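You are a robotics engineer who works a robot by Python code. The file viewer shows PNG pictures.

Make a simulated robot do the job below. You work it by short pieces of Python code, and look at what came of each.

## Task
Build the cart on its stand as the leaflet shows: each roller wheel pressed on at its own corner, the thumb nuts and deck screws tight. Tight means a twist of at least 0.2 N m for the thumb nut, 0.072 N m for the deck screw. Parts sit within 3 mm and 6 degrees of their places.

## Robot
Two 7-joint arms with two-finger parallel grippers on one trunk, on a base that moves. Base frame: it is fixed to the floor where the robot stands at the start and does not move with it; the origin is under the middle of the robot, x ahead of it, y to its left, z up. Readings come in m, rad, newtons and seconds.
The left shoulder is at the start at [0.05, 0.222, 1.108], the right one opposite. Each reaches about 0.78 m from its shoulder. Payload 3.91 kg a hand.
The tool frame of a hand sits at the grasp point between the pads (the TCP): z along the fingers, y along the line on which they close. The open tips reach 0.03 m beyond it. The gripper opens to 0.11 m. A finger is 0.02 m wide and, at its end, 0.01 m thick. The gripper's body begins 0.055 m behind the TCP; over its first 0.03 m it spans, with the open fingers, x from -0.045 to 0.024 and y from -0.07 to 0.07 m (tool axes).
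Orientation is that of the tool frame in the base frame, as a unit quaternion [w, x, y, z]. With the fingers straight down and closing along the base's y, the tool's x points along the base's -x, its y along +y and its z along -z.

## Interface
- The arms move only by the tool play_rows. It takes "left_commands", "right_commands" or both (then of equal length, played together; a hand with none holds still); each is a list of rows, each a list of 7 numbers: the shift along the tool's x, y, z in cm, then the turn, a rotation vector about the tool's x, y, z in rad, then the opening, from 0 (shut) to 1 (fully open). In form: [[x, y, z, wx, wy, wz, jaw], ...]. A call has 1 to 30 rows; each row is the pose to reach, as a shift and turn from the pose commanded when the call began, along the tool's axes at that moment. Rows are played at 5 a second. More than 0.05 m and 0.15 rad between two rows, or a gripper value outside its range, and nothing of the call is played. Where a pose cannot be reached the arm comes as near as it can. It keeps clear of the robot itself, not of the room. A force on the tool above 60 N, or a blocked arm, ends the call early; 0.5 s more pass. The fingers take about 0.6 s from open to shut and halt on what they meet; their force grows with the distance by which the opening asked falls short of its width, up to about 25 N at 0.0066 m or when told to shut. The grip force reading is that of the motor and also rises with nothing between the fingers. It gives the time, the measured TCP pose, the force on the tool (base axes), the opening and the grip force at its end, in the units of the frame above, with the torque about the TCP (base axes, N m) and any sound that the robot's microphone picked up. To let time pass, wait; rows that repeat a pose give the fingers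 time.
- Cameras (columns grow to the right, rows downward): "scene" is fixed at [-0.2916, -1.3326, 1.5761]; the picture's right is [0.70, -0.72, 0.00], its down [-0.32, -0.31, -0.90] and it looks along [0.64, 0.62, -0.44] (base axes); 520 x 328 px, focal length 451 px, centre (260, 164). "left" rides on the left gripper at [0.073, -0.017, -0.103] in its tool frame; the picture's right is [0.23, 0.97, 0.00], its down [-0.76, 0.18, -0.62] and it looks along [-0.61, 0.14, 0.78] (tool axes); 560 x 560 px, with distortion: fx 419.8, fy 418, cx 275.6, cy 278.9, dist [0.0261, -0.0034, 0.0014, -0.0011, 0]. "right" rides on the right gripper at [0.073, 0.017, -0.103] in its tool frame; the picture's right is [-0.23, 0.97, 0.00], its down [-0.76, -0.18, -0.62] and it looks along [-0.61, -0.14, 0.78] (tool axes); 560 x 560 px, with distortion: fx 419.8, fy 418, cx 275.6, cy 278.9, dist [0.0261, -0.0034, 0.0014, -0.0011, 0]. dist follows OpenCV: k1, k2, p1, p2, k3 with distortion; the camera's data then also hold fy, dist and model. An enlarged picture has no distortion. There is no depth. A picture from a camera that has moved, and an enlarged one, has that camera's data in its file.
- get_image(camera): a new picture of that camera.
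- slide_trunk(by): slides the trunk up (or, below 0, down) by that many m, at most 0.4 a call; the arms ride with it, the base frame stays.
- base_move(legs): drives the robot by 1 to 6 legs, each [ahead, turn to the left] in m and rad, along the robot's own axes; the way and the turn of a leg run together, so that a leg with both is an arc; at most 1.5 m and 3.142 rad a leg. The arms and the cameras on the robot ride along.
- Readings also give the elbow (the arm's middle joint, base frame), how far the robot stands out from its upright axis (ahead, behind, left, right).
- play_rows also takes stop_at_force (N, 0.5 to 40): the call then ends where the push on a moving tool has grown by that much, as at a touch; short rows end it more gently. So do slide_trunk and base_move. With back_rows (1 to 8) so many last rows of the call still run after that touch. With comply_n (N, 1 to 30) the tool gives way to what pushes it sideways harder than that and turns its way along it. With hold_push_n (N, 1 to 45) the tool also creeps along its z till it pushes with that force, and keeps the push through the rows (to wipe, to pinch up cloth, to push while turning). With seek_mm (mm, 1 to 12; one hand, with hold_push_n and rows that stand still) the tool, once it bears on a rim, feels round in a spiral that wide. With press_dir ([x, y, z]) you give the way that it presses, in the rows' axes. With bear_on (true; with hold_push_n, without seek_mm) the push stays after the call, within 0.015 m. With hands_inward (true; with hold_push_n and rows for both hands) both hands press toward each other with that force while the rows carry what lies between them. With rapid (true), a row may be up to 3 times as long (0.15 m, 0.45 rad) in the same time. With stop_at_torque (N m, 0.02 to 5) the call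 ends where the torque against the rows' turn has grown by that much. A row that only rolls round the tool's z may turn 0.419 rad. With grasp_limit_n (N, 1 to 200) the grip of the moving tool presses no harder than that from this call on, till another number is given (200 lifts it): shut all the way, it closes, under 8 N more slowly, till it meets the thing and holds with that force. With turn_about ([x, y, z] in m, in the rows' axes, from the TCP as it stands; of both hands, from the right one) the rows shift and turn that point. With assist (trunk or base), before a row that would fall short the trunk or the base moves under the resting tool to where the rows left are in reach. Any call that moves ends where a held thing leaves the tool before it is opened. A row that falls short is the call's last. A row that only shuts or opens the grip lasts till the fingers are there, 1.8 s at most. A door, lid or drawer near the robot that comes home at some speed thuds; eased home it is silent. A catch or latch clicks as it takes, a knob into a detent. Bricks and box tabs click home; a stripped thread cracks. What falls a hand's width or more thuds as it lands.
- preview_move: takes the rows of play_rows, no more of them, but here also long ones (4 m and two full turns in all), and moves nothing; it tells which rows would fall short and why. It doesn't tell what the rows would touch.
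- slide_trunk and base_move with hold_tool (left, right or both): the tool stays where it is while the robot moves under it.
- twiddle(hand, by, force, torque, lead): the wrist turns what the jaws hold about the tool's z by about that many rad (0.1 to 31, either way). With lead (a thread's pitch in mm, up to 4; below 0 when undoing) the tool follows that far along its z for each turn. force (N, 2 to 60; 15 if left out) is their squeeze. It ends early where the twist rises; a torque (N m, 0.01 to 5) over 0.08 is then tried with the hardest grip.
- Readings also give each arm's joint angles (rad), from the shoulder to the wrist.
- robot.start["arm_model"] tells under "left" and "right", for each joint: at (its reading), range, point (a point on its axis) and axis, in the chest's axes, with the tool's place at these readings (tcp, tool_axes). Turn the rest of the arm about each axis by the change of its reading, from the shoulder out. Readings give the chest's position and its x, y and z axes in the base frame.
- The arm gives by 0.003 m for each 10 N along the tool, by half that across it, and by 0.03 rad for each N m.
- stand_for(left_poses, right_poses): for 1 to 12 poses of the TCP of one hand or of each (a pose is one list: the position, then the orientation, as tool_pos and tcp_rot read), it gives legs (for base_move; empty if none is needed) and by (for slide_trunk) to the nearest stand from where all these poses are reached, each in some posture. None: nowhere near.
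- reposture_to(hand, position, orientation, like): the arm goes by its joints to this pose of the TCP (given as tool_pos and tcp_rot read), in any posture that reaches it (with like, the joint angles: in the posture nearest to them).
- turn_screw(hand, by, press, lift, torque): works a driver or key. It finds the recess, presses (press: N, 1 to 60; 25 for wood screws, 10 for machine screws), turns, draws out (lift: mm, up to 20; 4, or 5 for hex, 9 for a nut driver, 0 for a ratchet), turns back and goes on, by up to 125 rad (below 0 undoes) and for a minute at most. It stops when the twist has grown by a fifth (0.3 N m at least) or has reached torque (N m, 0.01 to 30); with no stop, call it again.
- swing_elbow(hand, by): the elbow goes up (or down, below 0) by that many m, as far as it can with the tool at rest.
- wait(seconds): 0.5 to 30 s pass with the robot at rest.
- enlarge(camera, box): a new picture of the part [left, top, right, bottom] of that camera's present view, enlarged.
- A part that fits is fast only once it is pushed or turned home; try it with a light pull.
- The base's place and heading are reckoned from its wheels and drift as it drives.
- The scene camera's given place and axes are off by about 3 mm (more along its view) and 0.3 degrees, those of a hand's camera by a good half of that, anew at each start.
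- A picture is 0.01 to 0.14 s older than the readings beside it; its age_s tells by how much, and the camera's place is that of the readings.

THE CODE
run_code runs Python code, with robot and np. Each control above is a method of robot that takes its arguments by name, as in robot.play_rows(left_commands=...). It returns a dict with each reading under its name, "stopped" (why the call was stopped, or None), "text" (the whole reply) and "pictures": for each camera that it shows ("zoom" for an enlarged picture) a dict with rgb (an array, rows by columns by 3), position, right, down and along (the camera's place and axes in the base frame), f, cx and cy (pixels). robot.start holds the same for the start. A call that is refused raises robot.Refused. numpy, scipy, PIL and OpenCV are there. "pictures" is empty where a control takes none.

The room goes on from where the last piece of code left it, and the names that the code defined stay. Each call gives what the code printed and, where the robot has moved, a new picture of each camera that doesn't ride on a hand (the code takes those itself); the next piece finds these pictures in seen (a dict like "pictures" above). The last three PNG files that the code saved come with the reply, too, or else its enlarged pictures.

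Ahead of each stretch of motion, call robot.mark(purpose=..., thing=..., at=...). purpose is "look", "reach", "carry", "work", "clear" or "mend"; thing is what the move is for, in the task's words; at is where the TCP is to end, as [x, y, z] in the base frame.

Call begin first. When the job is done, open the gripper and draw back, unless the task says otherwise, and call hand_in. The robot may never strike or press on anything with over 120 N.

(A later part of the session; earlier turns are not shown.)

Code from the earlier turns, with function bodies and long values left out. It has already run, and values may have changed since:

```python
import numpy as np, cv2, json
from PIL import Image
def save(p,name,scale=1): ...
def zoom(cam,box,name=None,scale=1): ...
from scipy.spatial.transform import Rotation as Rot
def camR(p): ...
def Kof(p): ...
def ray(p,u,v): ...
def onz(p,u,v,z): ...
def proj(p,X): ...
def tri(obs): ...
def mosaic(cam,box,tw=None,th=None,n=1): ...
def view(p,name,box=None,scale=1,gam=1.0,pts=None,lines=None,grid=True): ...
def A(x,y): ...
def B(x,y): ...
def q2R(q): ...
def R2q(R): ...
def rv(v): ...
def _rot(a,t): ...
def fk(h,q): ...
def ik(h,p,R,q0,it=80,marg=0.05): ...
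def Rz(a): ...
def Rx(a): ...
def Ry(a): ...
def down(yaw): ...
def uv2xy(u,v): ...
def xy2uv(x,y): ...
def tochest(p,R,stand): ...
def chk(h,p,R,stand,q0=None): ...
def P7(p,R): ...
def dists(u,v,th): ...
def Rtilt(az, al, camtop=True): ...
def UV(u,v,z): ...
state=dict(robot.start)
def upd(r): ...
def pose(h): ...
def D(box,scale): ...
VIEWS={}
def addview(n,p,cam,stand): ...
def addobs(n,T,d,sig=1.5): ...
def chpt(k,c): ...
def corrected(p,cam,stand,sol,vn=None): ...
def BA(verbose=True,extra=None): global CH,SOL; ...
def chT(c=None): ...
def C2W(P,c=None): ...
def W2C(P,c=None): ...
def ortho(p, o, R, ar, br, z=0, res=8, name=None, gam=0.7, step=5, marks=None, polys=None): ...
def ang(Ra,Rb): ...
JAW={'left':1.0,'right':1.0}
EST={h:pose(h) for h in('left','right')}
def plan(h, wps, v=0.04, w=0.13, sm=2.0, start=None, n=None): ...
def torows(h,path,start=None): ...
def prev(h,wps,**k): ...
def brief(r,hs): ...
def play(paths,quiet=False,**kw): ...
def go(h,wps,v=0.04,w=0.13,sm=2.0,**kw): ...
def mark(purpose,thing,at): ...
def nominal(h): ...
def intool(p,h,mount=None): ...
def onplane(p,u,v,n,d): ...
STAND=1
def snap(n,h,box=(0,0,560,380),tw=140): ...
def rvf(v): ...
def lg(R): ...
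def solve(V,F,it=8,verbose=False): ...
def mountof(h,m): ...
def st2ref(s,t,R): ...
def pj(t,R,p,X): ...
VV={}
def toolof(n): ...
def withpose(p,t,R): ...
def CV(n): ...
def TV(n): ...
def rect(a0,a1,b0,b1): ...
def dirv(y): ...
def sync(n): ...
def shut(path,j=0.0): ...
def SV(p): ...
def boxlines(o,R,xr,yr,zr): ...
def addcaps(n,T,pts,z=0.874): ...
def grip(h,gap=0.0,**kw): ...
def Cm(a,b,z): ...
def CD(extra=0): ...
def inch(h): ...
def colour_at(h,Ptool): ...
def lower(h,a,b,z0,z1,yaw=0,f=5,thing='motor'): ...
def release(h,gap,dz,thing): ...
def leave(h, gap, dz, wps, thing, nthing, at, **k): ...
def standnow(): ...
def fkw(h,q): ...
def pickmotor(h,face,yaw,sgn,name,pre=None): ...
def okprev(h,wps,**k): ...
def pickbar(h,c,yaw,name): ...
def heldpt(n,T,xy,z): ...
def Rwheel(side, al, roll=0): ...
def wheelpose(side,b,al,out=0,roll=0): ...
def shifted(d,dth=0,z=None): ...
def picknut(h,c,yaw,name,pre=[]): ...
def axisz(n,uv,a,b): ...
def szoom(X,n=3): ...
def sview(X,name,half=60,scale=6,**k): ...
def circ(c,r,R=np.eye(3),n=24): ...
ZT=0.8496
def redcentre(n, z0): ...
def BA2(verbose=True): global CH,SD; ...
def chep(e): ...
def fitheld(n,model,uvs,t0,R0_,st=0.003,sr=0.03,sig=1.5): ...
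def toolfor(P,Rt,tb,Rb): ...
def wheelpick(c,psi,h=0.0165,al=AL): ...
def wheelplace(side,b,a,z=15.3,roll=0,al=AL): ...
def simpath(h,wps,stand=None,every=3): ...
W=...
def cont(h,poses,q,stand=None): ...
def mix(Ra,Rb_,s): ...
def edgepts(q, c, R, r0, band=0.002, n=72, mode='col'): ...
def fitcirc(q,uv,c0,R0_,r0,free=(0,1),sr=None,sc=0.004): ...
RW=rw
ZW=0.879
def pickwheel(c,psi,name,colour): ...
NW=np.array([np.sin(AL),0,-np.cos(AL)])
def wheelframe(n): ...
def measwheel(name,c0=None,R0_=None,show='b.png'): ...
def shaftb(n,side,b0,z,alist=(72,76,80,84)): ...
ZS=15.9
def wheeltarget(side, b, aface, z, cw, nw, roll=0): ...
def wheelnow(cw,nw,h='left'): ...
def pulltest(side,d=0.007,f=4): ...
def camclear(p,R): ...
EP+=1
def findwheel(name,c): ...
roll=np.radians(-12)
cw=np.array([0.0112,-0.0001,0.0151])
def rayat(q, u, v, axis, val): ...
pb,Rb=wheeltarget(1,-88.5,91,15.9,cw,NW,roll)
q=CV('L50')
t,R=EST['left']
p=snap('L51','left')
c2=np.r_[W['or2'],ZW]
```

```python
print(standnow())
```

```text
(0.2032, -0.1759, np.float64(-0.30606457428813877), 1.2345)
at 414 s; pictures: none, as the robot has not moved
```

```python
st=standnow()
def stand(fwd=0,dz=0,dth=0): return (st[0]+fwd*np.cos(st[2]),st[1]+fwd*np.sin(st[2]),st[2]+dth,st[3]+dz)
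for dz in (0,-0.05,-0.1,-0.15):
    out=[]
    for ps in (-50,-40,-30,-20,-10,0,10):
        pp,Rp_=wheelpick(c2,np.radians(ps)); out.append((ps,round(chk('left',pp,Rp_,stand(0,dz))[1]*1000,1)))
    print(dz,out)
for b in (88.2,-88.2):
  for fwd in (-0.05,-0.1,-0.15,-0.2):
    for dz in (0,-0.1):
        out=[]
        for ro in (-12,0,12):
            e=[chk('left',*wheeltarget(-1,b,a,z,cw,NW,np.radians(ro)),stand(fwd,dz)) for a,z in ((122,ZS+65),(122,ZS),(98,ZS))]
            out.append([round(x[1]*1000) for x in e])
        print(b,fwd,dz,out,np.round(e[1][0],2))
```

```text
0 [(-50, np.float64(18.4)), (-40, np.float64(0.0)), (-30, np.float64(0.0)), (-20, np.float64(0.0)), (-10, np.float64(0.1)), (0, np.float64(0.0)), (10, np.float64(5.0))]
-0.05 [(-50, np.float64(0.0)), (-40, np.float64(0.0)), (-30, np.float64(0.0)), (-20, np.float64(0.0)), (-10, np.float64(0.1)), (0, np.float64(38.5)), (10, np.float64(44.1))]
-0.1 [(-50, np.float64(0.0)), (-40, np.float64(0.0)), (-30, np.float64(0.0)), (-20, np.float64(0.0)), (-10, np.float64(0.1)), (0, np.float64(34.0)), (10, np.float64(29.7))]
-0.15 [(-50, np.float64(0.0)), (-40, np.float64(0.0)), (-30, np.float64(0.0)), (-20, np.float64(0.0)), (-10, np.float64(0.1)), (0, np.float64(9.2)), (10, np.float64(8.3))]
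88.2 -0.05 0 [[0, 0, 0], [10, 0, 0], [52, 0, 0]] [ 1.42  0.37 -2.25  2.46 -2.7   1.5  -0.58]
88.2 -0.05 -0.1 [[0, 0, 0], [35, 27, 10], [89, 78, 56]] [ 1.74  0.41 -2.01  2.46 -2.27  1.51 -0.58]
88.2 -0.1 0 [[0, 0, 0], [0, 0, 0], [5, 0, 0]] [ 1.4   0.5  -2.12  2.35 -2.64  1.38 -0.81]
88.2 -0.1 -0.1 [[0, 0, 0], [0, 0, 0], [32, 22, 0]] [ 1.66  0.54 -1.92  2.46 -2.27  1.45 -0.84]
88.2 -0.15 0 [[0, 0, 0], [0, 0, 0], [0, 0, 0]] [ 1.39  0.56 -2.02  2.22 -2.56  1.28 -0.99]
88.2 -0.15 -0.1 [[0, 0, 0], [0, 0, 0], [0, 0, 0]] [ 1.61  0.6  -1.85  2.37 -2.23  1.38 -1.05]
88.2 -0.2 0 [[0, 0, 0], [0, 0, 0], [0, 0, 0]] [ 1.39  0.57 -1.94  2.06 -2.48  1.18 -1.14]
88.2 -0.2 -0.1 [[0, 0, 0], [0, 0, 0], [0, 0, 0]] [ 1.59  0.62 -1.8   2.2  -2.19  1.31 -1.22]
-88.2 -0.05 0 [[1, 0, 0], [0, 0, 0], [0, 0, 0]] [ 1.38 -0.15 -2.    1.92 -2.36  1.47 -0.66]
-88.2 -0.05 -0.1 [[0, 1, 0], [0, 0, 0], [0, 0, 0]] [ 1.69 -0.15 -1.83  2.04 -2.05  1.48 -0.65]
-88.2 -0.1 0 [[0, 0, 0], [0, 0, 0], [0, 0, 0]] [ 1.42 -0.1  -1.99  1.82 -2.33  1.35 -0.79]
-88.2 -0.1 -0.1 [[0, 0, 0], [0, 0, 0], [0, 0, 0]] [ 1.68 -0.07 -1.83  1.94 -2.06  1.4  -0.81]
-88.2 -0.15 0 [[0, 0, 0], [0, 0, 0], [0, 0, 0]] [ 1.42 -0.06 -1.96  1.69 -2.3   1.26 -0.94]
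-88.2 -0.15 -0.1 [[0, 0, 0], [0, 0, 0], [0, 0, 0]] [ 1.66 -0.02 -1.82  1.81 -2.06  1.34 -0.98]
-88.2 -0.2 0 [[0, 0, 0], [0, 0, 0], [0, 0, 0]] [ 1.41 -0.04 -1.92  1.53 -2.25  1.18 -1.11]
-88.2 -0.2 -0.1 [[0, 0, 0], [0, 0, 0], [0, 0, 0]] [ 1.62 -0.   -1.8   1.65 -2.05  1.29 -1.15]
at 414 s; pictures: none, as the robot has not moved
```

```python
for n in VIEWS:
    q=CV(n); uv=proj(q,c2)[0]
    d=(c2-np.array(q['position']))@np.array(q['along'])
    H,W_=q['rgb'].shape[:2]
    if d>0 and 0<uv[0]<W_ and 0<uv[1]<H: print(n,np.round(uv),round(d,2))
```

```text
S0 [725.  97.] 1.97
at 414 s; pictures: none, as the robot has not moved
```

```python
q=CV('S0'); pp,Rp_=wheelpick(c2,np.radians(-30))
L=[np.array([[*(pp+Rp_@np.array([0,y,z]))[:2],ZT] for y,z in [(-.07,-.25),(-.07,-.055),(-.055,.03),(.055,.03),(.07,-.055),(.07,-.25)]])]
view(q,'a.png',[380,0,900,360],gam=0.7,scale=2.2,lines=L)
view(CV('L45'),'b.png',gam=0.7,scale=0.5,lines=L)
ortho(q,np.array([0,0,ZT]),np.eye(3),(450,1150),(-150,450),0,1.3,'c.png',step=25,polys=[L[0][:,:2]*1000]);
```

```text
at 414 s; pictures: a.png, b.png, c.png
```

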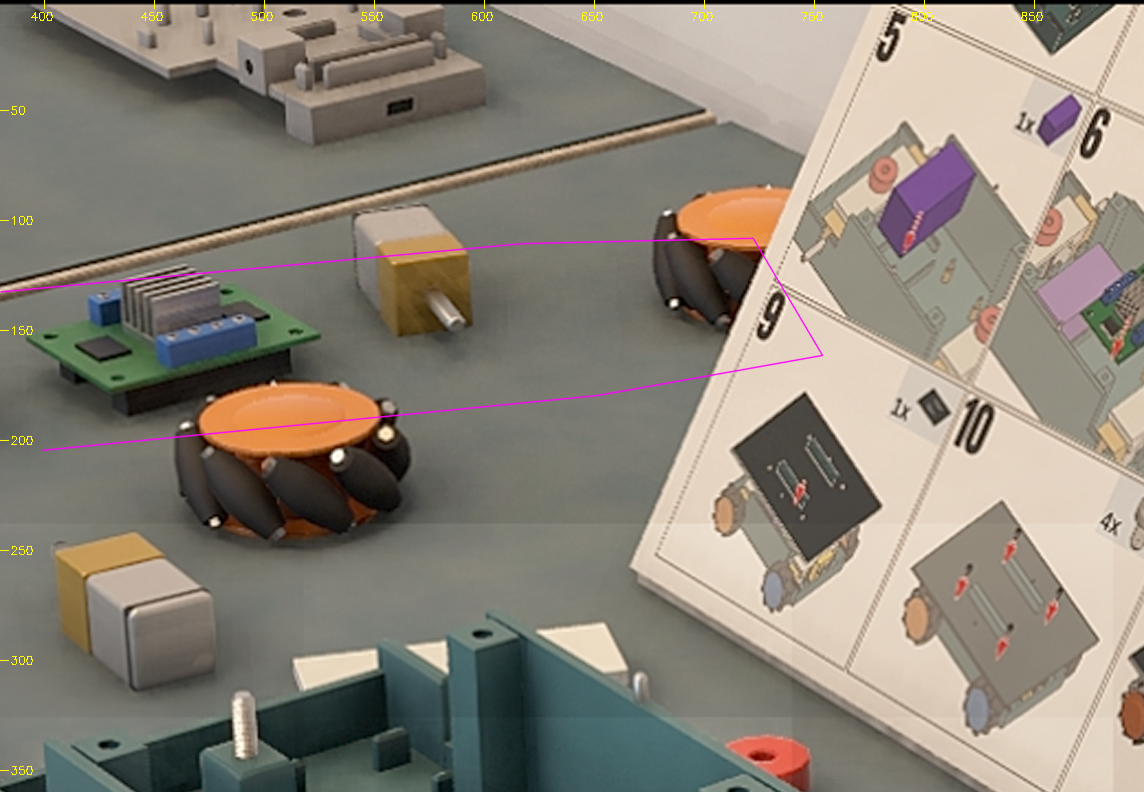

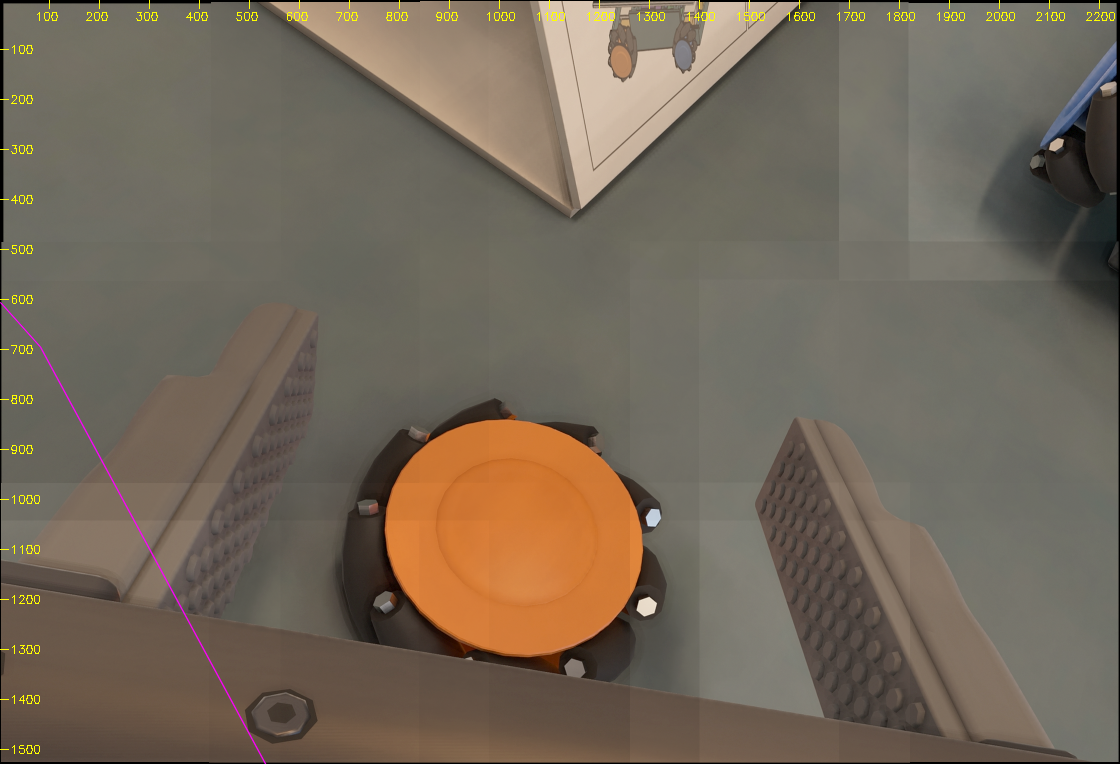

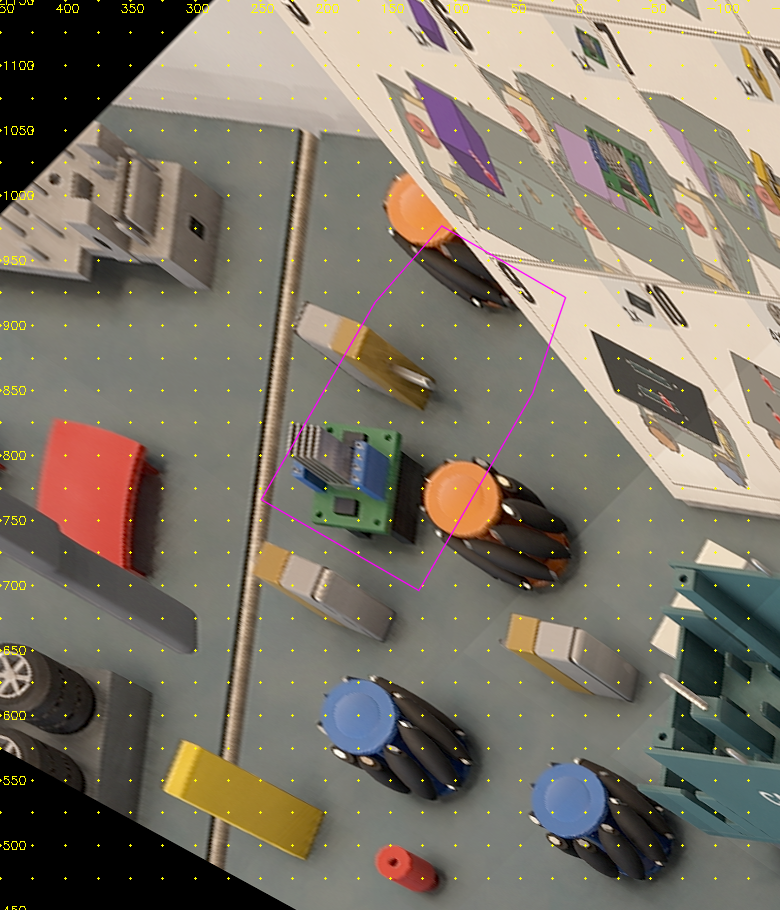

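```python
psi=np.radians(-28); pp,Rp_=wheelpick(c2,psi); p0,R0=EST['left']
up=R0@np.array([0,0,0]); 
wps=[(p0+[0,0,0.075],None,None,0.035),(np.array([0.62,-0.22,1.02]),mix(R0,Rp_,0.2)),(np.array([0.72,0.02,1.01]),mix(R0,Rp_,0.65)),(np.array([0.86,0.09,0.96]),Rp_),(pp+[0,0,0.05],Rp_,0.082,0.025)]
print(okprev('left',wps)); simpath('left',wps,every=4)
print([camclear(p,R) for p,R,_ in plan('left',wps)][:14])
```

```text
22 rows: every row is in reach
True
0 0.0 [ 1.26 -0.02 -1.54  0.84 -1.32  1.47  0.94] elbow z 1.14
4 0.0 [ 1.48  0.33 -1.63  1.43 -1.27  1.39  1.15] elbow z 1.21
8 0.0 [ 1.53  0.9  -1.64  1.98 -1.6   1.27  1.11] elbow z 1.23
12 0.0 [ 1.36  1.43 -1.57  2.11 -1.91  0.92  0.72] elbow z 1.22
16 0.0 [ 0.96  1.4  -1.41  1.66 -2.22  0.16  0.58] elbow z 1.2
20 0.0 [ 1.27  1.05 -1.94  1.09 -2.14 -0.23  0.65] elbow z 1.18
21 0.0 [ 1.27  1.02 -1.96  1.05 -2.15 -0.25  0.69] elbow z 1.18
[28.7, 41.5, 58.6, 75.3, 92.3, 109.8, 124.7, 133.7, 138.7, 143.9, 147.0, 149.6, 151.2, 144.6]
at 414 s; pictures: scene
```

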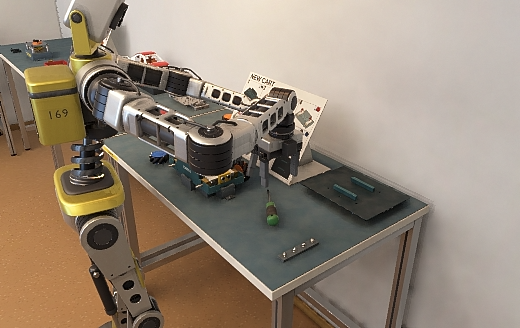

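```python
r=leave('left',0.084,0.075,wps[1:],'orange roller wheel','orange roller wheel',pp)
EP+=1
c0=findwheel('L52',W['or2']); view(CV('L52'),'b.png',gam=0.7,scale=0.5,lines=[circ(c2,RW,n=72)])
```

```text
left err mm [ 0.4 -0.6  1.4] mrad [ 2.9  0.4 -7.8]
t=419.8 left pos [0.9257, 0.0753, 0.9267] gap 0.0825 grip 0.1 F [0.7, -0.6, 0.6] T [-0.01, 0.01, -0.03] q [1.17, 1.04, -1.79, 1.05, -2.41, -0.21, 0.85]
  >> left joints allow a turn about the tool's z of: [4.189, -2.443]
L52 mount [  73.   -17.1 -102.7] [ 0.1  0.1 -1.7]
circle: n 72 inl 57 x [-0.7   0.86  0.    0.  ] tilt deg [-0. -0.]
circle: n 72 inl 58 x [-0.01 -0.    0.    0.  ] tilt deg [-0. -0.]
circle: n 72 inl 60 x [-0.   -0.01  0.    0.  ] tilt deg [-0. -0.]
[0.9413 0.0679 0.879 ]
at 420 s; pictures: scene, a.png, b.png
```

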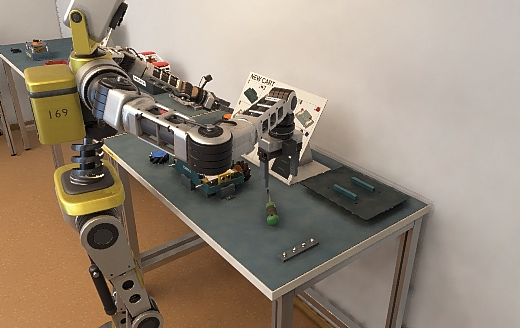

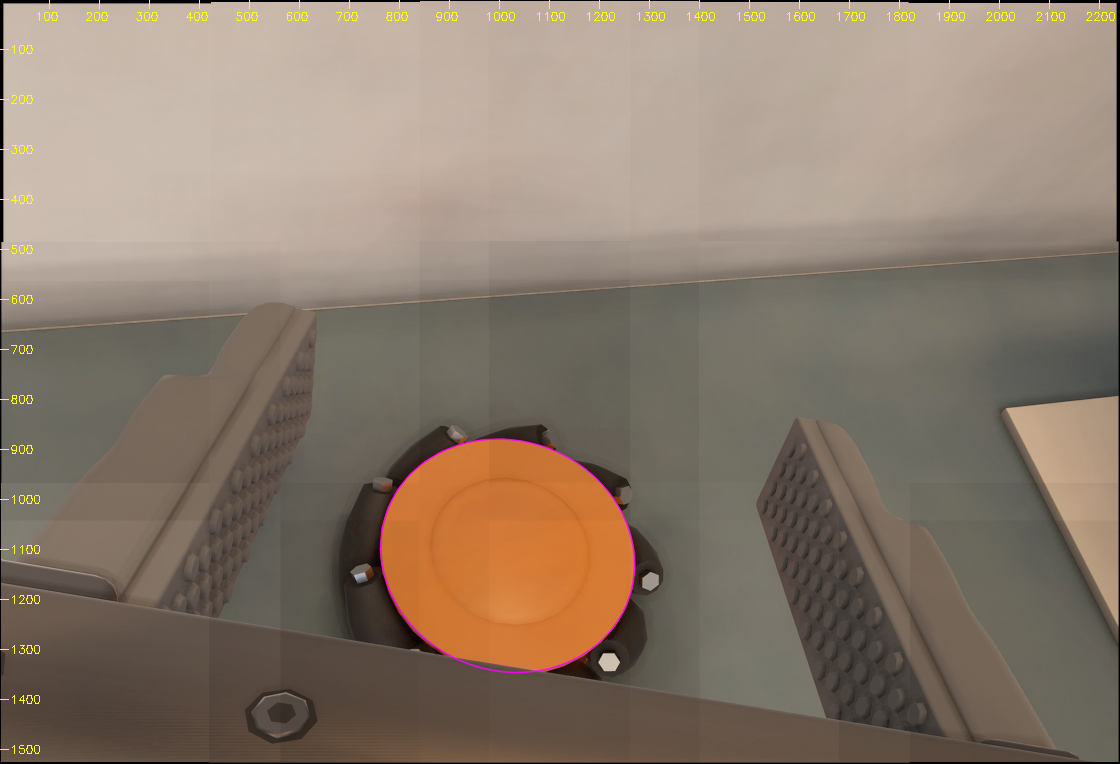

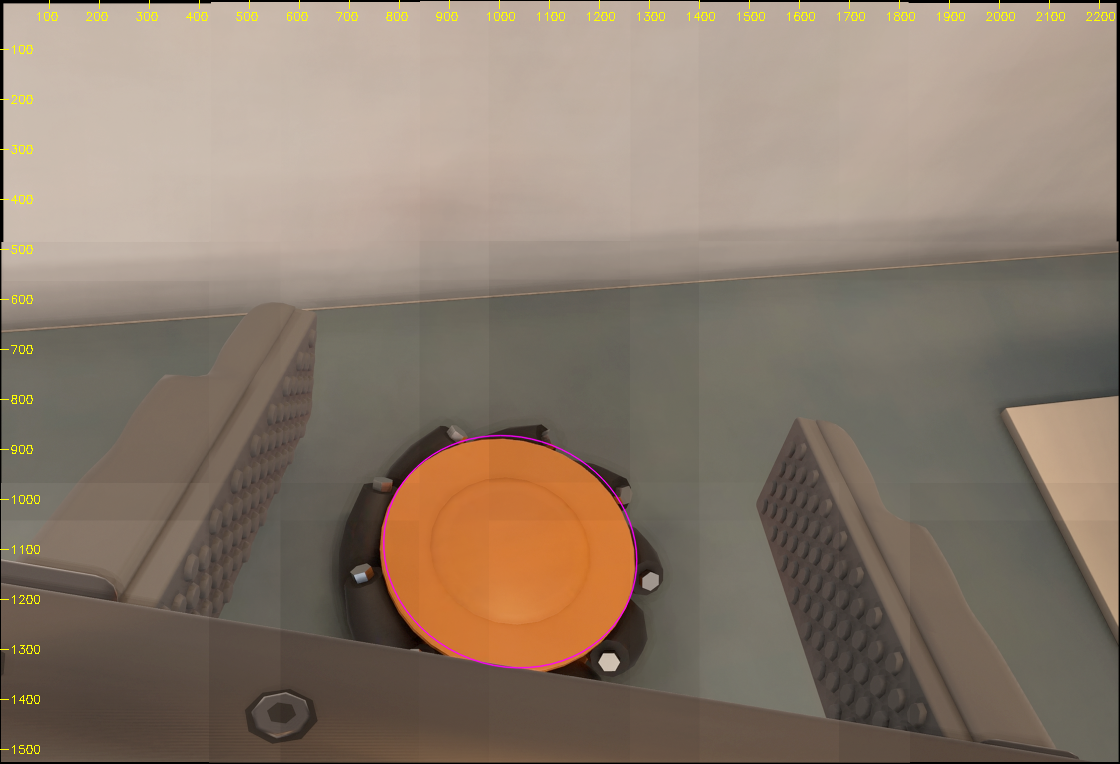

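```python
pp,Rp_=wheelpick(c0,psi)
if okprev('left',[(pp,Rp_)]):
    ok=pickwheel(c0,psi,'L53','orange'); print(ok,state['left_finger_gap'])
    if ok: cw,NWm=measwheel('L53')
```

```text
4 rows: every row is in reach
left err mm [-0.5 -0.3 -1. ] mrad [ 1.9 -0.   1.5]
t=422.1 left pos [0.9241, 0.0764, 0.8743] gap 0.0825 grip 0.0 F [-0.4, -0.4, -0.1] T [0.0, 0.03, 0.0] q [1.02, 0.92, -1.72, 0.86, -2.35, -0.31, 0.78]
  >> left joints allow a turn about the tool's z of: [4.014, -2.443]
[233.898  126.5918  48.7551]
left err mm [-0.3 -0.3 -0.9] mrad [ 1.9 -0.   1.5]
t=423.1 left pos [0.9243, 0.0764, 0.8744] gap 0.069 grip 25.0 F [0.8, 0.4, 0.0] T [-0.02, 0.0, -0.02] q [1.02, 0.92, -1.72, 0.85, -2.35, -0.31, 0.78]
  >> left joints allow a turn about the tool's z of: [4.014, -2.443]
L53 mount [  74.4  -16.7 -103.5] [-0.6 -0.8  0.8]
True 0.069
circle: n 72 inl 63 x [ 1.26 -0.26  0.44 -0.  ] tilt deg [0.02 0.04]
circle: n 72 inl 65 x [-0.06 -0.    0.04 -0.  ] tilt deg [-0.05 -0.23]
circle: n 72 inl 69 x [-0.4   0.08 -0.31 -0.  ] tilt deg [-0.01 -0.22]
disc centre [11.4  -0.18 14.55] pitch 64.41 side 0.04
at 423 s; pictures: scene, a.png, b.png
```

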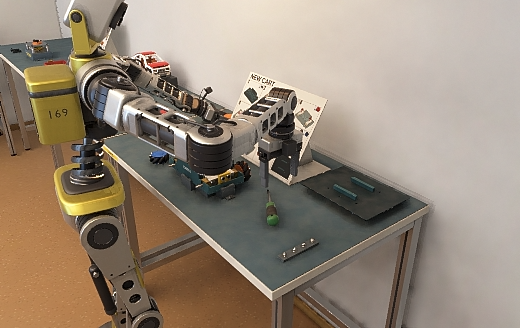

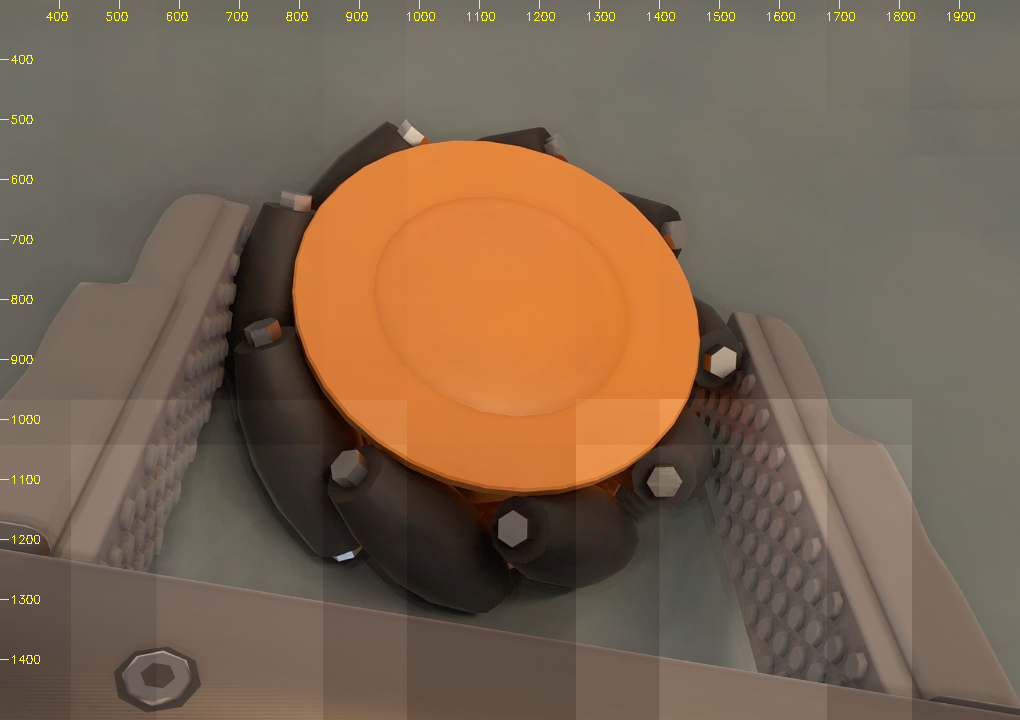

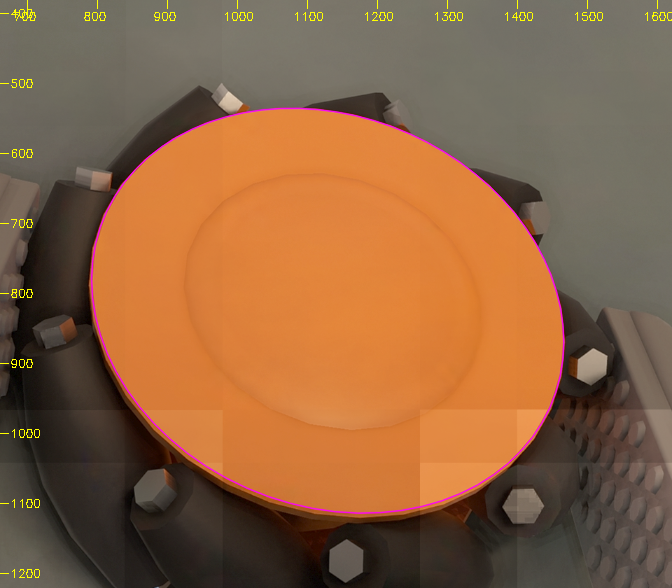

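```python
cw=np.array([0.0114,-0.0002,0.0147])
st=standnow(); hd=np.array([np.cos(st[2]),np.sin(st[2]),0]); p0,R0=EST['left']
b1=np.r_[W['blue1'],ZW]
def pv(h,poses):
    rows=torows(h,[(p,R,JAW[h]) for p,R in poses]); return robot.preview_move(**{h+'_commands':rows})['text']
for d in (0.10,0.13,0.16):
  for ro in (0,12):
    ph,Rh=wheeltarget(-1,88.2,124,ZS+65,cw,NW,np.radians(ro)); pl,Rl=wheeltarget(-1,88.2,124,ZS,cw,NW,np.radians(ro)); pe,Re=wheeltarget(-1,88.2,94,ZS,cw,NW,np.radians(ro))
    s=hd*d
    seq=[(p0+[-0.02,0,0.1],R0),(np.array([0.75,0.0,1.02]),mix(R0,Rh,0.33)),(np.array([0.62,-0.1,1.02]),mix(R0,Rh,0.66)),(ph+s,Rh),(pl+s,Rl),(pe+s,Re),(pe+s+[0,0,0.08],Re)]
    w,qs=cont('left',[(p0,R0)]+seq,np.array(state['left_joint angles']))
    print(d,ro,round(np.degrees(ang(R0,Rh))),round(w*1000,1),np.round(qs[4][0],2),pv('left',seq)[:400])
```

```text
0.1 0 166 0.1 [ 1.44  0.32 -2.12  2.26 -2.41  1.51 -0.83] every row is in reach
0.1 12 157 14.2 [ 1.39  0.49 -2.13  2.35 -2.66  1.39 -0.8 ] left hand would fall short: row 4 (row 4: joint 4 at its end (1 is at the shoulder); short by 0.096 m and 0.611 rad; another posture of the arm reaches the last pose; with assist the robot looks for a place from which the rows are in reach)
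0.13 0 166 0.1 [ 1.44  0.36 -2.07  2.19 -2.4   1.47 -0.95] every row is in reach
0.13 12 157 0.0 [ 1.38  0.53 -2.06  2.27 -2.61  1.32 -0.91] every row is in reach
0.16 0 166 0.0 [ 1.44  0.39 -2.03  2.1  -2.37  1.42 -1.05] every row is in reach
0.16 12 157 0.0 [ 1.37  0.56 -2.    2.19 -2.56  1.26 -1.02] every row is in reach
at 423 s; pictures: scene
```

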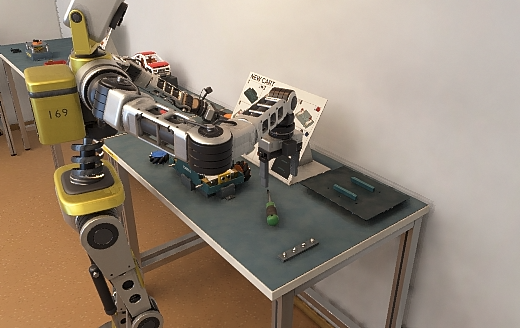

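```python
for d in (0.13,0.16):
  s=hd*d
  ph,Rh=wheeltarget(-1,88.2,124,ZS+65,cw,NW,0); pe,Re=wheeltarget(-1,88.2,94,ZS,cw,NW,0)
  base=[(p0+[-0.02,0,0.1],R0),(np.array([0.75,0.0,1.02]),mix(R0,Rh,0.33)),(np.array([0.62,-0.1,1.02]),mix(R0,Rh,0.66)),(ph+s,Rh),(pe+s,Re),(pe+s+[0,0,0.08],Re)]
  for ps in (-50,-70,-90):
   for ro in (0,12):
    pb,Rb=wheelpick(b1,np.radians(ps))
    ph2,Rh2=wheeltarget(-1,-88.2,124,ZS+65,cw,NW,np.radians(ro)); pl2,_=wheeltarget(-1,-88.2,124,ZS,cw,NW,np.radians(ro)); pe2,_=wheeltarget(-1,-88.2,94,ZS,cw,NW,np.radians(ro))
    seq=base+[((pe+pb)/2+s+[0,0,0.09],mix(Re,Rb,0.5)),(pb+s+[0,0,0.05],Rb),(pb+s,Rb),(pb+s+[0,0,0.1],Rb),((pb+ph2)/2+s+[0,0,0.08],mix(Rb,Rh2,0.6)),(ph2+s,Rh2),(pl2+s,Rh2),(pe2+s,Rh2),(pe2+s+[0,0,0.08],Rh2)]
    w,qs=cont('left',[(p0,R0)]+seq,np.array(state['left_joint angles']))
    print(d,ps,ro,round(np.degrees(ang(Re,Rb))),round(w*1000,1),np.round(qs[8][0],2),np.round(qs[12][0],2),pv('left',seq)[:260])
```

```text
0.13 -50 0 151 0.1 [-0.54  0.57 -0.    2.05 -1.96  0.44 -0.79] [ 1.36 -0.17 -1.91  1.58 -2.2   1.48 -1.07] every row is in reach
0.13 -50 12 151 0.1 [-0.54  0.57 -0.    2.05 -1.96  0.44 -0.79] [ 1.42 -0.08 -1.98  1.74 -2.32  1.29 -0.87] every row is in reach
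0.13 -70 0 137 0.1 [-0.07  1.21 -0.71  1.88 -0.37  0.27 -2.02] [ 1.36 -0.17 -1.91  1.58 -2.2   1.48 -1.07] every row is in reach
0.13 -70 12 137 0.1 [-0.07  1.21 -0.71  1.88 -0.37  0.27 -2.02] [ 1.42 -0.08 -1.98  1.74 -2.32  1.29 -0.87] every row is in reach
0.13 -90 0 125 0.1 [ 0.43  1.22 -1.15  1.66 -0.43  0.66 -2.  ] [ 1.36 -0.17 -1.91  1.58 -2.2   1.48 -1.07] every row is in reach
0.13 -90 12 125 0.1 [ 0.43  1.22 -1.15  1.66 -0.43  0.66 -2.  ] [ 1.42 -0.08 -1.98  1.74 -2.32  1.29 -0.87] every row is in reach
0.16 -50 0 151 0.0 [-0.42  0.63 -0.09  1.98 -2.01  0.41 -0.67] [ 1.37 -0.16 -1.9   1.5  -2.19  1.43 -1.16] every row is in reach
0.16 -50 12 151 0.0 [-0.42  0.63 -0.09  1.98 -2.01  0.41 -0.67] [ 1.42 -0.06 -1.96  1.65 -2.29  1.24 -0.96] every row is in reach
0.16 -70 0 137 0.0 [ 0.11  1.18 -0.83  1.8  -0.46  0.29 -1.88] [ 1.37 -0.16 -1.9   1.5  -2.19  1.43 -1.16] every row is in reach
0.16 -70 12 137 0.0 [ 0.11  1.18 -0.83  1.8  -0.46  0.29 -1.88] [ 1.42 -0.06 -1.96  1.65 -2.29  1.24 -0.96] every row is in reach
0.16 -90 0 125 0.0 [ 0.48  1.14 -1.12  1.56 -0.51  0.72 -1.91] [ 1.37 -0.16 -1.9   1.5  -2.19  1.43 -1.16] every row is in reach
0.16 -90 12 125 0.0 [ 0.48  1.14 -1.12  1.56 -0.51  0.72 -1.91] [ 1.42 -0.06 -1.96  1.65 -2.3   1.24 -0.96] every row is in reach
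at 423 s; pictures: scene
```

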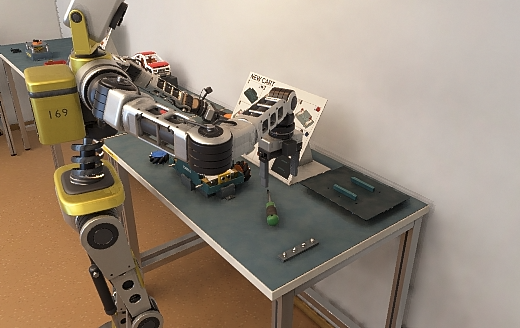

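```python
if 'rawpose' not in globals(): rawpose=pose
def pose(h): return st2ref(VV.get('S%s'%STAND,np.zeros(3)),*rawpose(h))
def snap(n,h,box=(0,0,560,380),tw=140):
    p=mosaic(h,box,tw,tw); addview(n,p,h,STAND); VIEWS[n]['tool']=rawpose(h); VIEWS[n]['est']=EST[h]
    t,R=rawpose(h); print(n,'mount',np.round(R.T@(p['position']-t)*1000,1),np.round(Rot.from_matrix(nominal(h)[1].T@R.T@camR(p)).as_rotvec()*1000,1)); return p
ph,Rh=wheeltarget(-1,88.2,124,ZS+65,cw,NW,0)
mark('carry','orange roller wheel',wheeltarget(-1,88.2,124,ZS,cw,NW,0)[0])
r=go('left',[(p0+[0,0,0.03],R0,None,0.025),(p0+[-0.05,0.0,0.11],R0)])
r=upd(robot.base_move(legs=[[-0.13,0]])); print(r['text'][:300]); print(state['robot x, y, heading'],standnow())
STAND=2; VV['S2']=np.zeros(3)
for h in('left','right'): EST[h]=pose(h)
```

```text
left err mm [-1.9  0.8  0.7] mrad [2.6 2.7 1.7]
t=424.8 left pos [0.8727, 0.0775, 0.986] gap 0.069 grip 24.9 F [0.2, 0.6, -1.3] T [0.01, 0.04, 0.02] q [1.11, 1.31, -1.56, 1.48, -2.3, 0.02, 0.64]
  >> left joints allow a turn about the tool's z of: [4.189, -3.142]
time: 426.4
left_tool_pos: [0.7501, 0.1166, 0.985]
left_tcp_rot: [0.129, 0.823, -0.204, 0.515]
left_ft_force: [-0.2, 0.1, -0.4]
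left_torque: [0.03, -0.02, 0.01]
left_finger_gap: 0.069
left_finger_force: 25.0
left_joint angles: [1.096, 1.309, -1.545, 1.48, -2.299, 0.012, 0.644]
left_elbow: [0.3605, 0
[0.0792, -0.1361, -0.307] (0.08, -0.1384, np.float64(-0.30543218519400295), 1.2371)
at 426 s; pictures: scene
```

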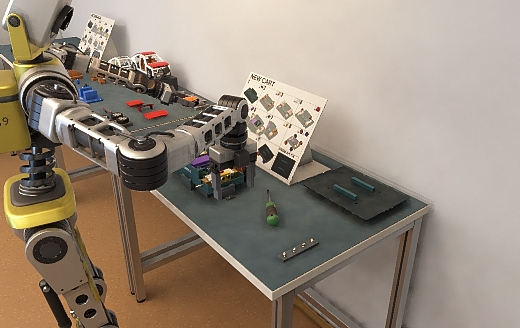

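```python
p0,R0=EST['left']
wps=[(np.array([0.63,0.04,1.02]),mix(R0,Rh,0.33)),(np.array([0.51,-0.07,1.02]),mix(R0,Rh,0.66)),(ph+[0.0,0.01,0.02],Rh),(ph,Rh,None,0.02)]
simpath('left',wps,every=4)
if okprev('left',wps):
    r=go('left',wps)
    p=snap('L54','left'); measwheel('L54',show=None); q=CV('L54')
    pts={'postNL':Cm(-54.1,58.2,56.7),'pinN':Cm(-64.25,0,63.7),'cNL':Cm(-66.07,125.1,0),'shaft':Cm(-88.5,88.2,ZS),'postFL':Cm(54.1,58.2,56.7)}
    for k,v in pts.items(): print(k,np.round(proj(q,v)[0]))
    view(q,'a.png',gam=0.7,scale=0.5)
```

```text
0 0.0 [ 1.13  1.32 -1.59  1.5  -2.17  0.01  0.5 ] elbow z 1.2
4 0.0 [ 1.56  1.42 -2.02  1.76 -1.7   0.1  -0.36] elbow z 1.23
8 0.0 [ 1.37  1.5  -1.7   2.02 -1.87  0.4  -0.63] elbow z 1.23
12 0.0 [ 1.28  1.41 -1.55  2.25 -2.1   0.74 -0.74] elbow z 1.22
16 0.0 [ 1.28  1.16 -1.51  2.4  -2.22  1.16 -0.88] elbow z 1.2
20 0.0 [ 1.47  0.79 -1.74  2.41 -2.24  1.45 -0.97] elbow z 1.21
24 0.0 [ 1.62  0.4  -1.97  2.31 -2.18  1.51 -0.97] elbow z 1.24
25 0.0 [ 1.62  0.39 -1.98  2.3  -2.19  1.5  -0.96] elbow z 1.24
26 rows: every row is in reach
left err mm [ 0.7 -0.1 -0.2] mrad [-2.8  2.9 -1.1]
t=432.2 left pos [0.4213, -0.1705, 0.9772] gap 0.069 grip 24.6 F [-0.8, -0.4, -0.5] T [0.04, -0.01, -0.02] q [1.79, 0.3, -2.13, 2.3, -2.14, 1.34, -0.85]
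  >> left joints allow a turn about the tool's z of: [2.618, -4.538]
L54 mount [  71.7  -17.9 -102.5] [ 0.2  0.4 -1.3]
circle: n 69 inl 36 x [ 0.92 -0.03  0.1  -0.  ] tilt deg [-0.57  0.19]
circle: n 64 inl 48 x [ 0.1  -0.12  0.24 -0.  ] tilt deg [ 0.22 -0.41]
circle: n 70 inl 57 x [-0.16  0.02 -0.08 -0.  ] tilt deg [ 0.07 -0.25]
disc centre [11.45 -0.13 14.46] pitch 64.46 side 0.28
postNL [783. 926.]
pinN [224. 824.]
cNL [1376.  615.]
shaft [1128.  515.]
postFL [ 761. 1245.]
at 432 s; pictures: scene, a.png
```

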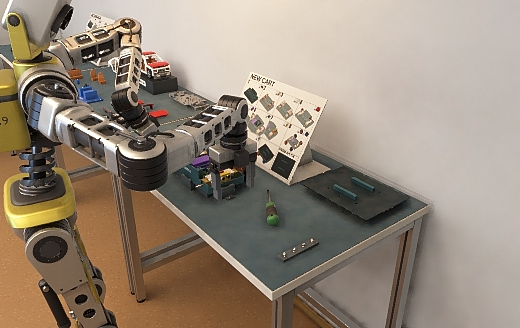

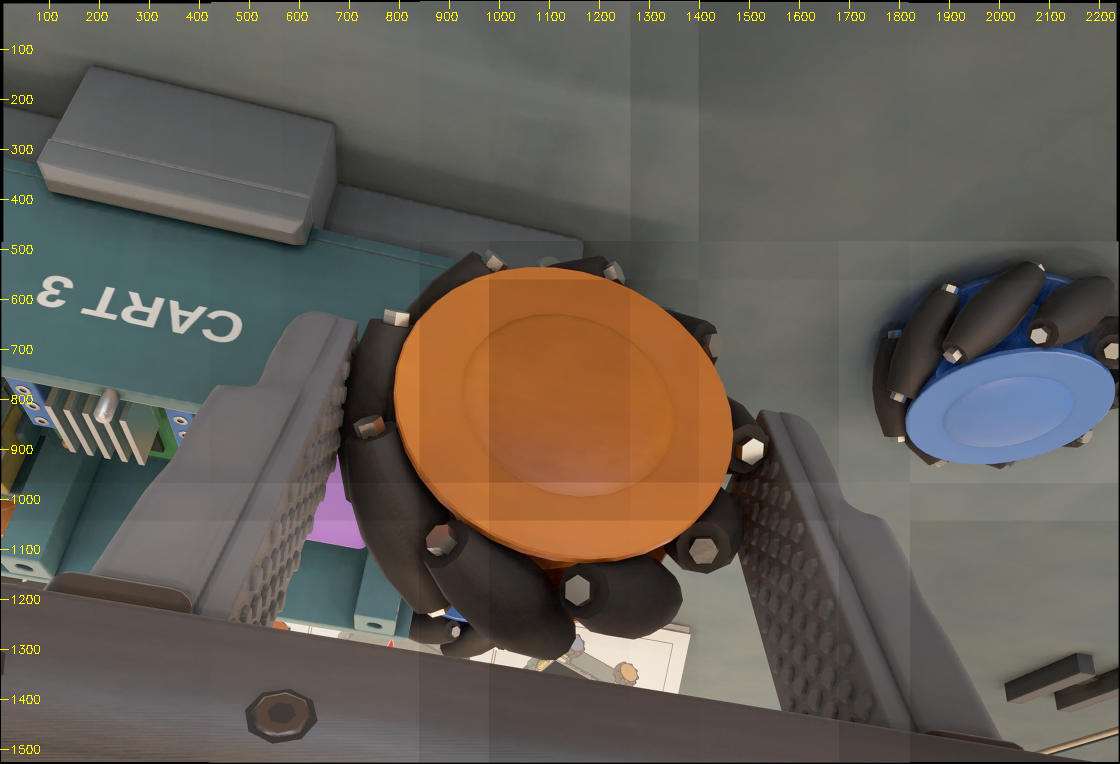

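```python
def tiles(q,cs,name,half=50,scale=5,gam=0.7):
    ims=[];Ts=[]
    for u,v in cs:
        box=[int(u-half),int(v-half),int(u+half),int(v+half)]
        M=np.array([[scale,0,-box[0]*scale+(scale-1)/2],[0,scale,-box[1]*scale+(scale-1)/2]],float)
        im=cv2.warpAffine(np.ascontiguousarray(q['rgb']).astype(np.uint8),M,(2*half*scale,2*half*scale),flags=cv2.INTER_CUBIC)
        im=np.ascontiguousarray((255*(im/255.)**gam).astype(np.uint8)); im[:, -2:]=0; im[-2:]=0; ims.append(im); Ts.append(D(box,scale))
    n=len(ims); S=2*half*scale; cols=min(n,max(1,1300//S)); rows=(n+cols-1)//cols; out=np.zeros((rows*S,cols*S,3),np.uint8)
    for i,im in enumerate(ims): out[i//cols*S:(i//cols+1)*S,i%cols*S:(i%cols+1)*S]=im
    Image.fromarray(out).save(name)
    return lambda x,y: Ts[int(y//S)*cols+int(x//S)](x%S,y%S)
TT=tiles(q,[(210,825),(748,1250),(48,1135),(1380,1255),(1095,530),(665,250)],'a.png',half=40,scale=5)
```

```text
at 432 s; pictures: a.png
```

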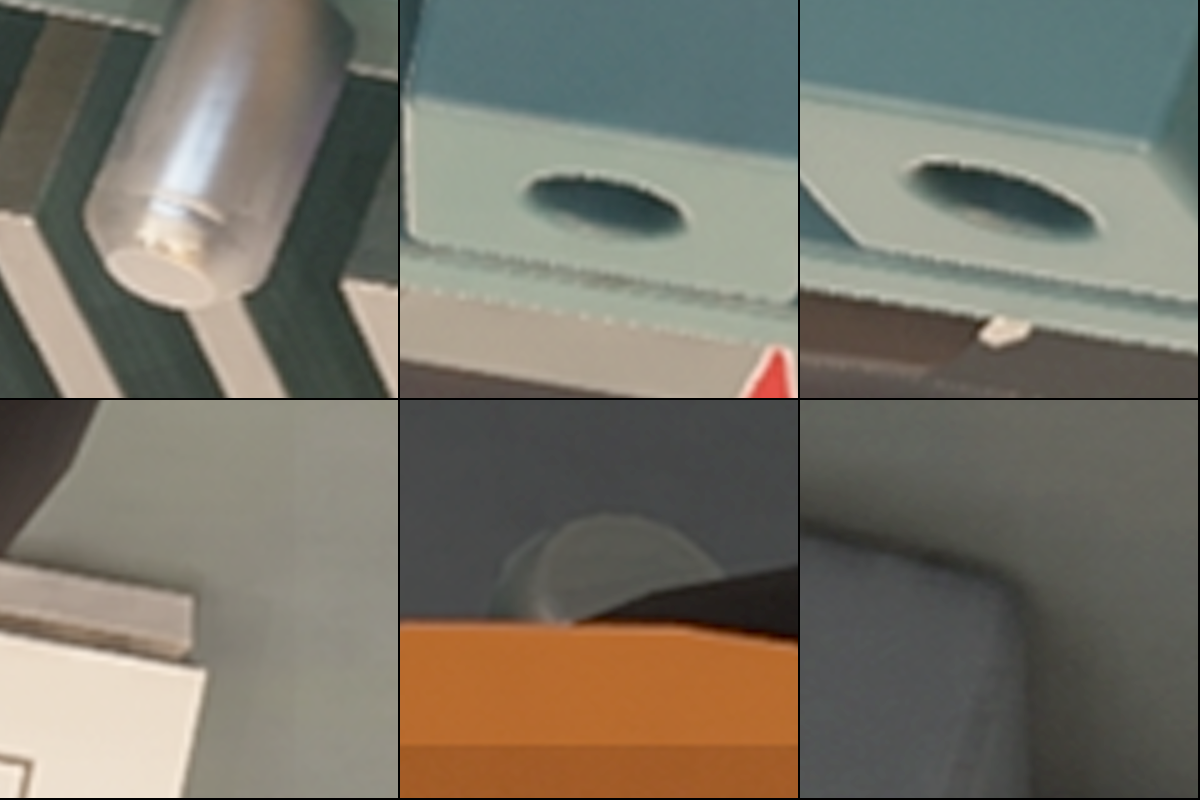

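```python
addobs('L54',TT,{'pinN':(158,277),'postFL':(606,205),'postFR':(1003,202),'lipNa':(1010,590)})
addobs('L54',TT,{'leafL':(205,668)},sig=3)
BA2(0); sync('L54'); print(np.round(VV['S2']*1000,2),[np.round(VV['E%d'%e]*1000,2) for e in range(EP-1,EP+1)])
q=CV('L54'); print(proj(q,VV['PleafL']),TT(205,668))
for a in (87.5,88.5,89.5): print(np.round(rayat(q,*TT(635,595),0,-a),2))
wheelnow(cw,NW)
view(q,'a.png',[0,100,800,900],gam=0.6,scale=1,lines=[np.array([Cm(-66.07,b,0) for b in (-125,125)]),np.array([Cm(-66.07,b,57) for b in (-70,70)])])
```

```text
[-3.1   2.94 -4.71] [array([ 0.48,  0.56, -9.51]), array([ 0.4 ,  0.53, -6.37])]
[[1380.6013 1267.6089]] (1380.6, 1268.2)
[-87.5   88.98  15.04]
[-88.5   88.89  16.05]
[-89.5   88.79  17.06]
disc [-125.38   91.28   79.93] normal yaw/pitch deg -0.5 0.14 bore mouth [-95.88  91.02  79.86]
at 432 s; pictures: a.png
```

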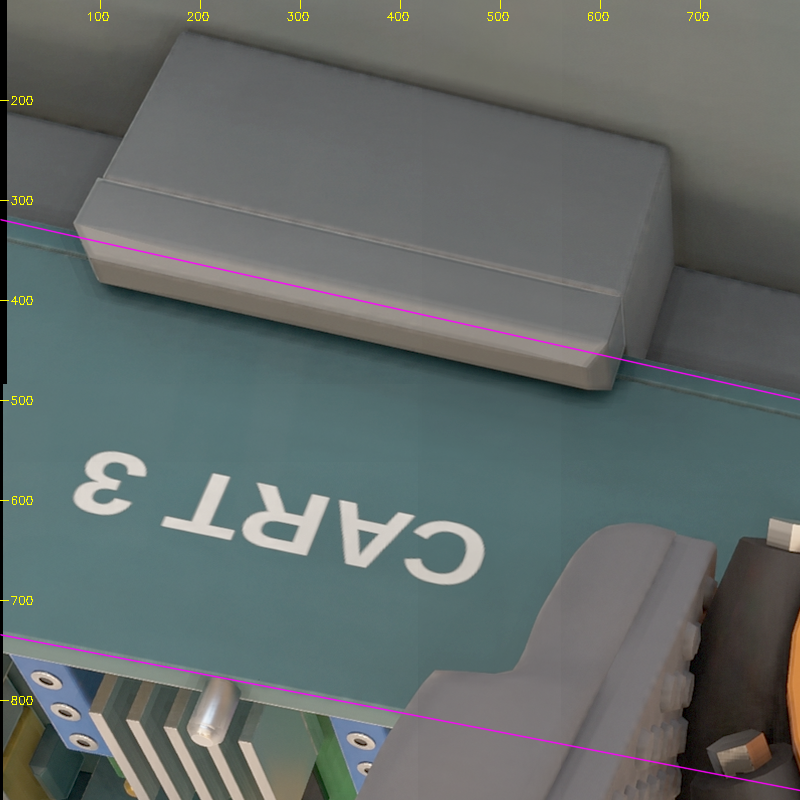

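```python
p1,R1=wheeltarget(-1,88.7,123,ZS+50,cw,NW,0); p2,R2=wheeltarget(-1,88.7,122.5,ZS+0.6,cw,NW,0)
wps=[(p1,R1,None,0.012),(p2,R2,None,0.005)]
if okprev('left',wps):
    mark('carry','orange roller wheel',p2)
    r=go('left',wps,sm=1,stop_at_force=5)
    p=snap('L55','left'); q=CV('L55'); view(q,'a.png',gam=0.7,scale=0.5)
```

```text
14 rows: every row is in reach
left err mm [-0.5  0.2  2.2] mrad [ 4.1 -5.4  2.9]
t=435.6 left pos [0.4237, -0.1736, 0.9152] gap 0.069 grip 25.0 F [1.0, 0.0, -0.9] T [0.03, 0.0, -0.02] q [1.63, 0.24, -2.24, 2.17, -2.3, 1.31, -0.79]
  >> left joints allow a turn about the tool's z of: [2.618, -4.538]
L55 mount [  71.4  -16.8 -104.5] [ 4.   0.5 -1.5]
at 436 s; pictures: scene, a.png
```

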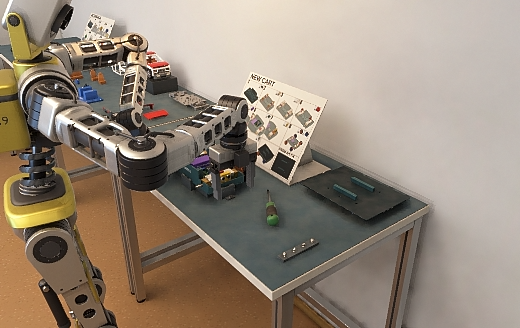

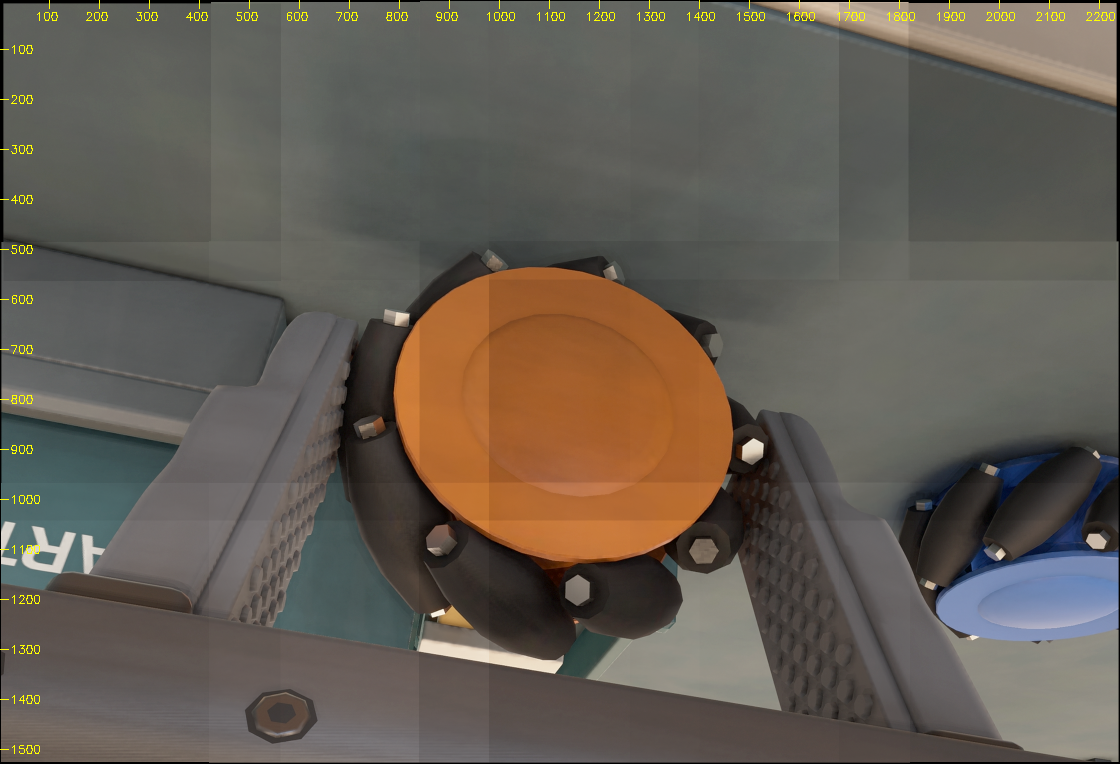

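```python
TA=tiles(CV('L54'),[(310,600),(1910,712),(2080,672)],'a.png',half=40,scale=5)
TB=tiles(q,[(140,1075),(1990,1105),(2195,1082),(568,605)],'b.png',half=40,scale=5)
```

```text
at 436 s; pictures: a.png, b.png
```

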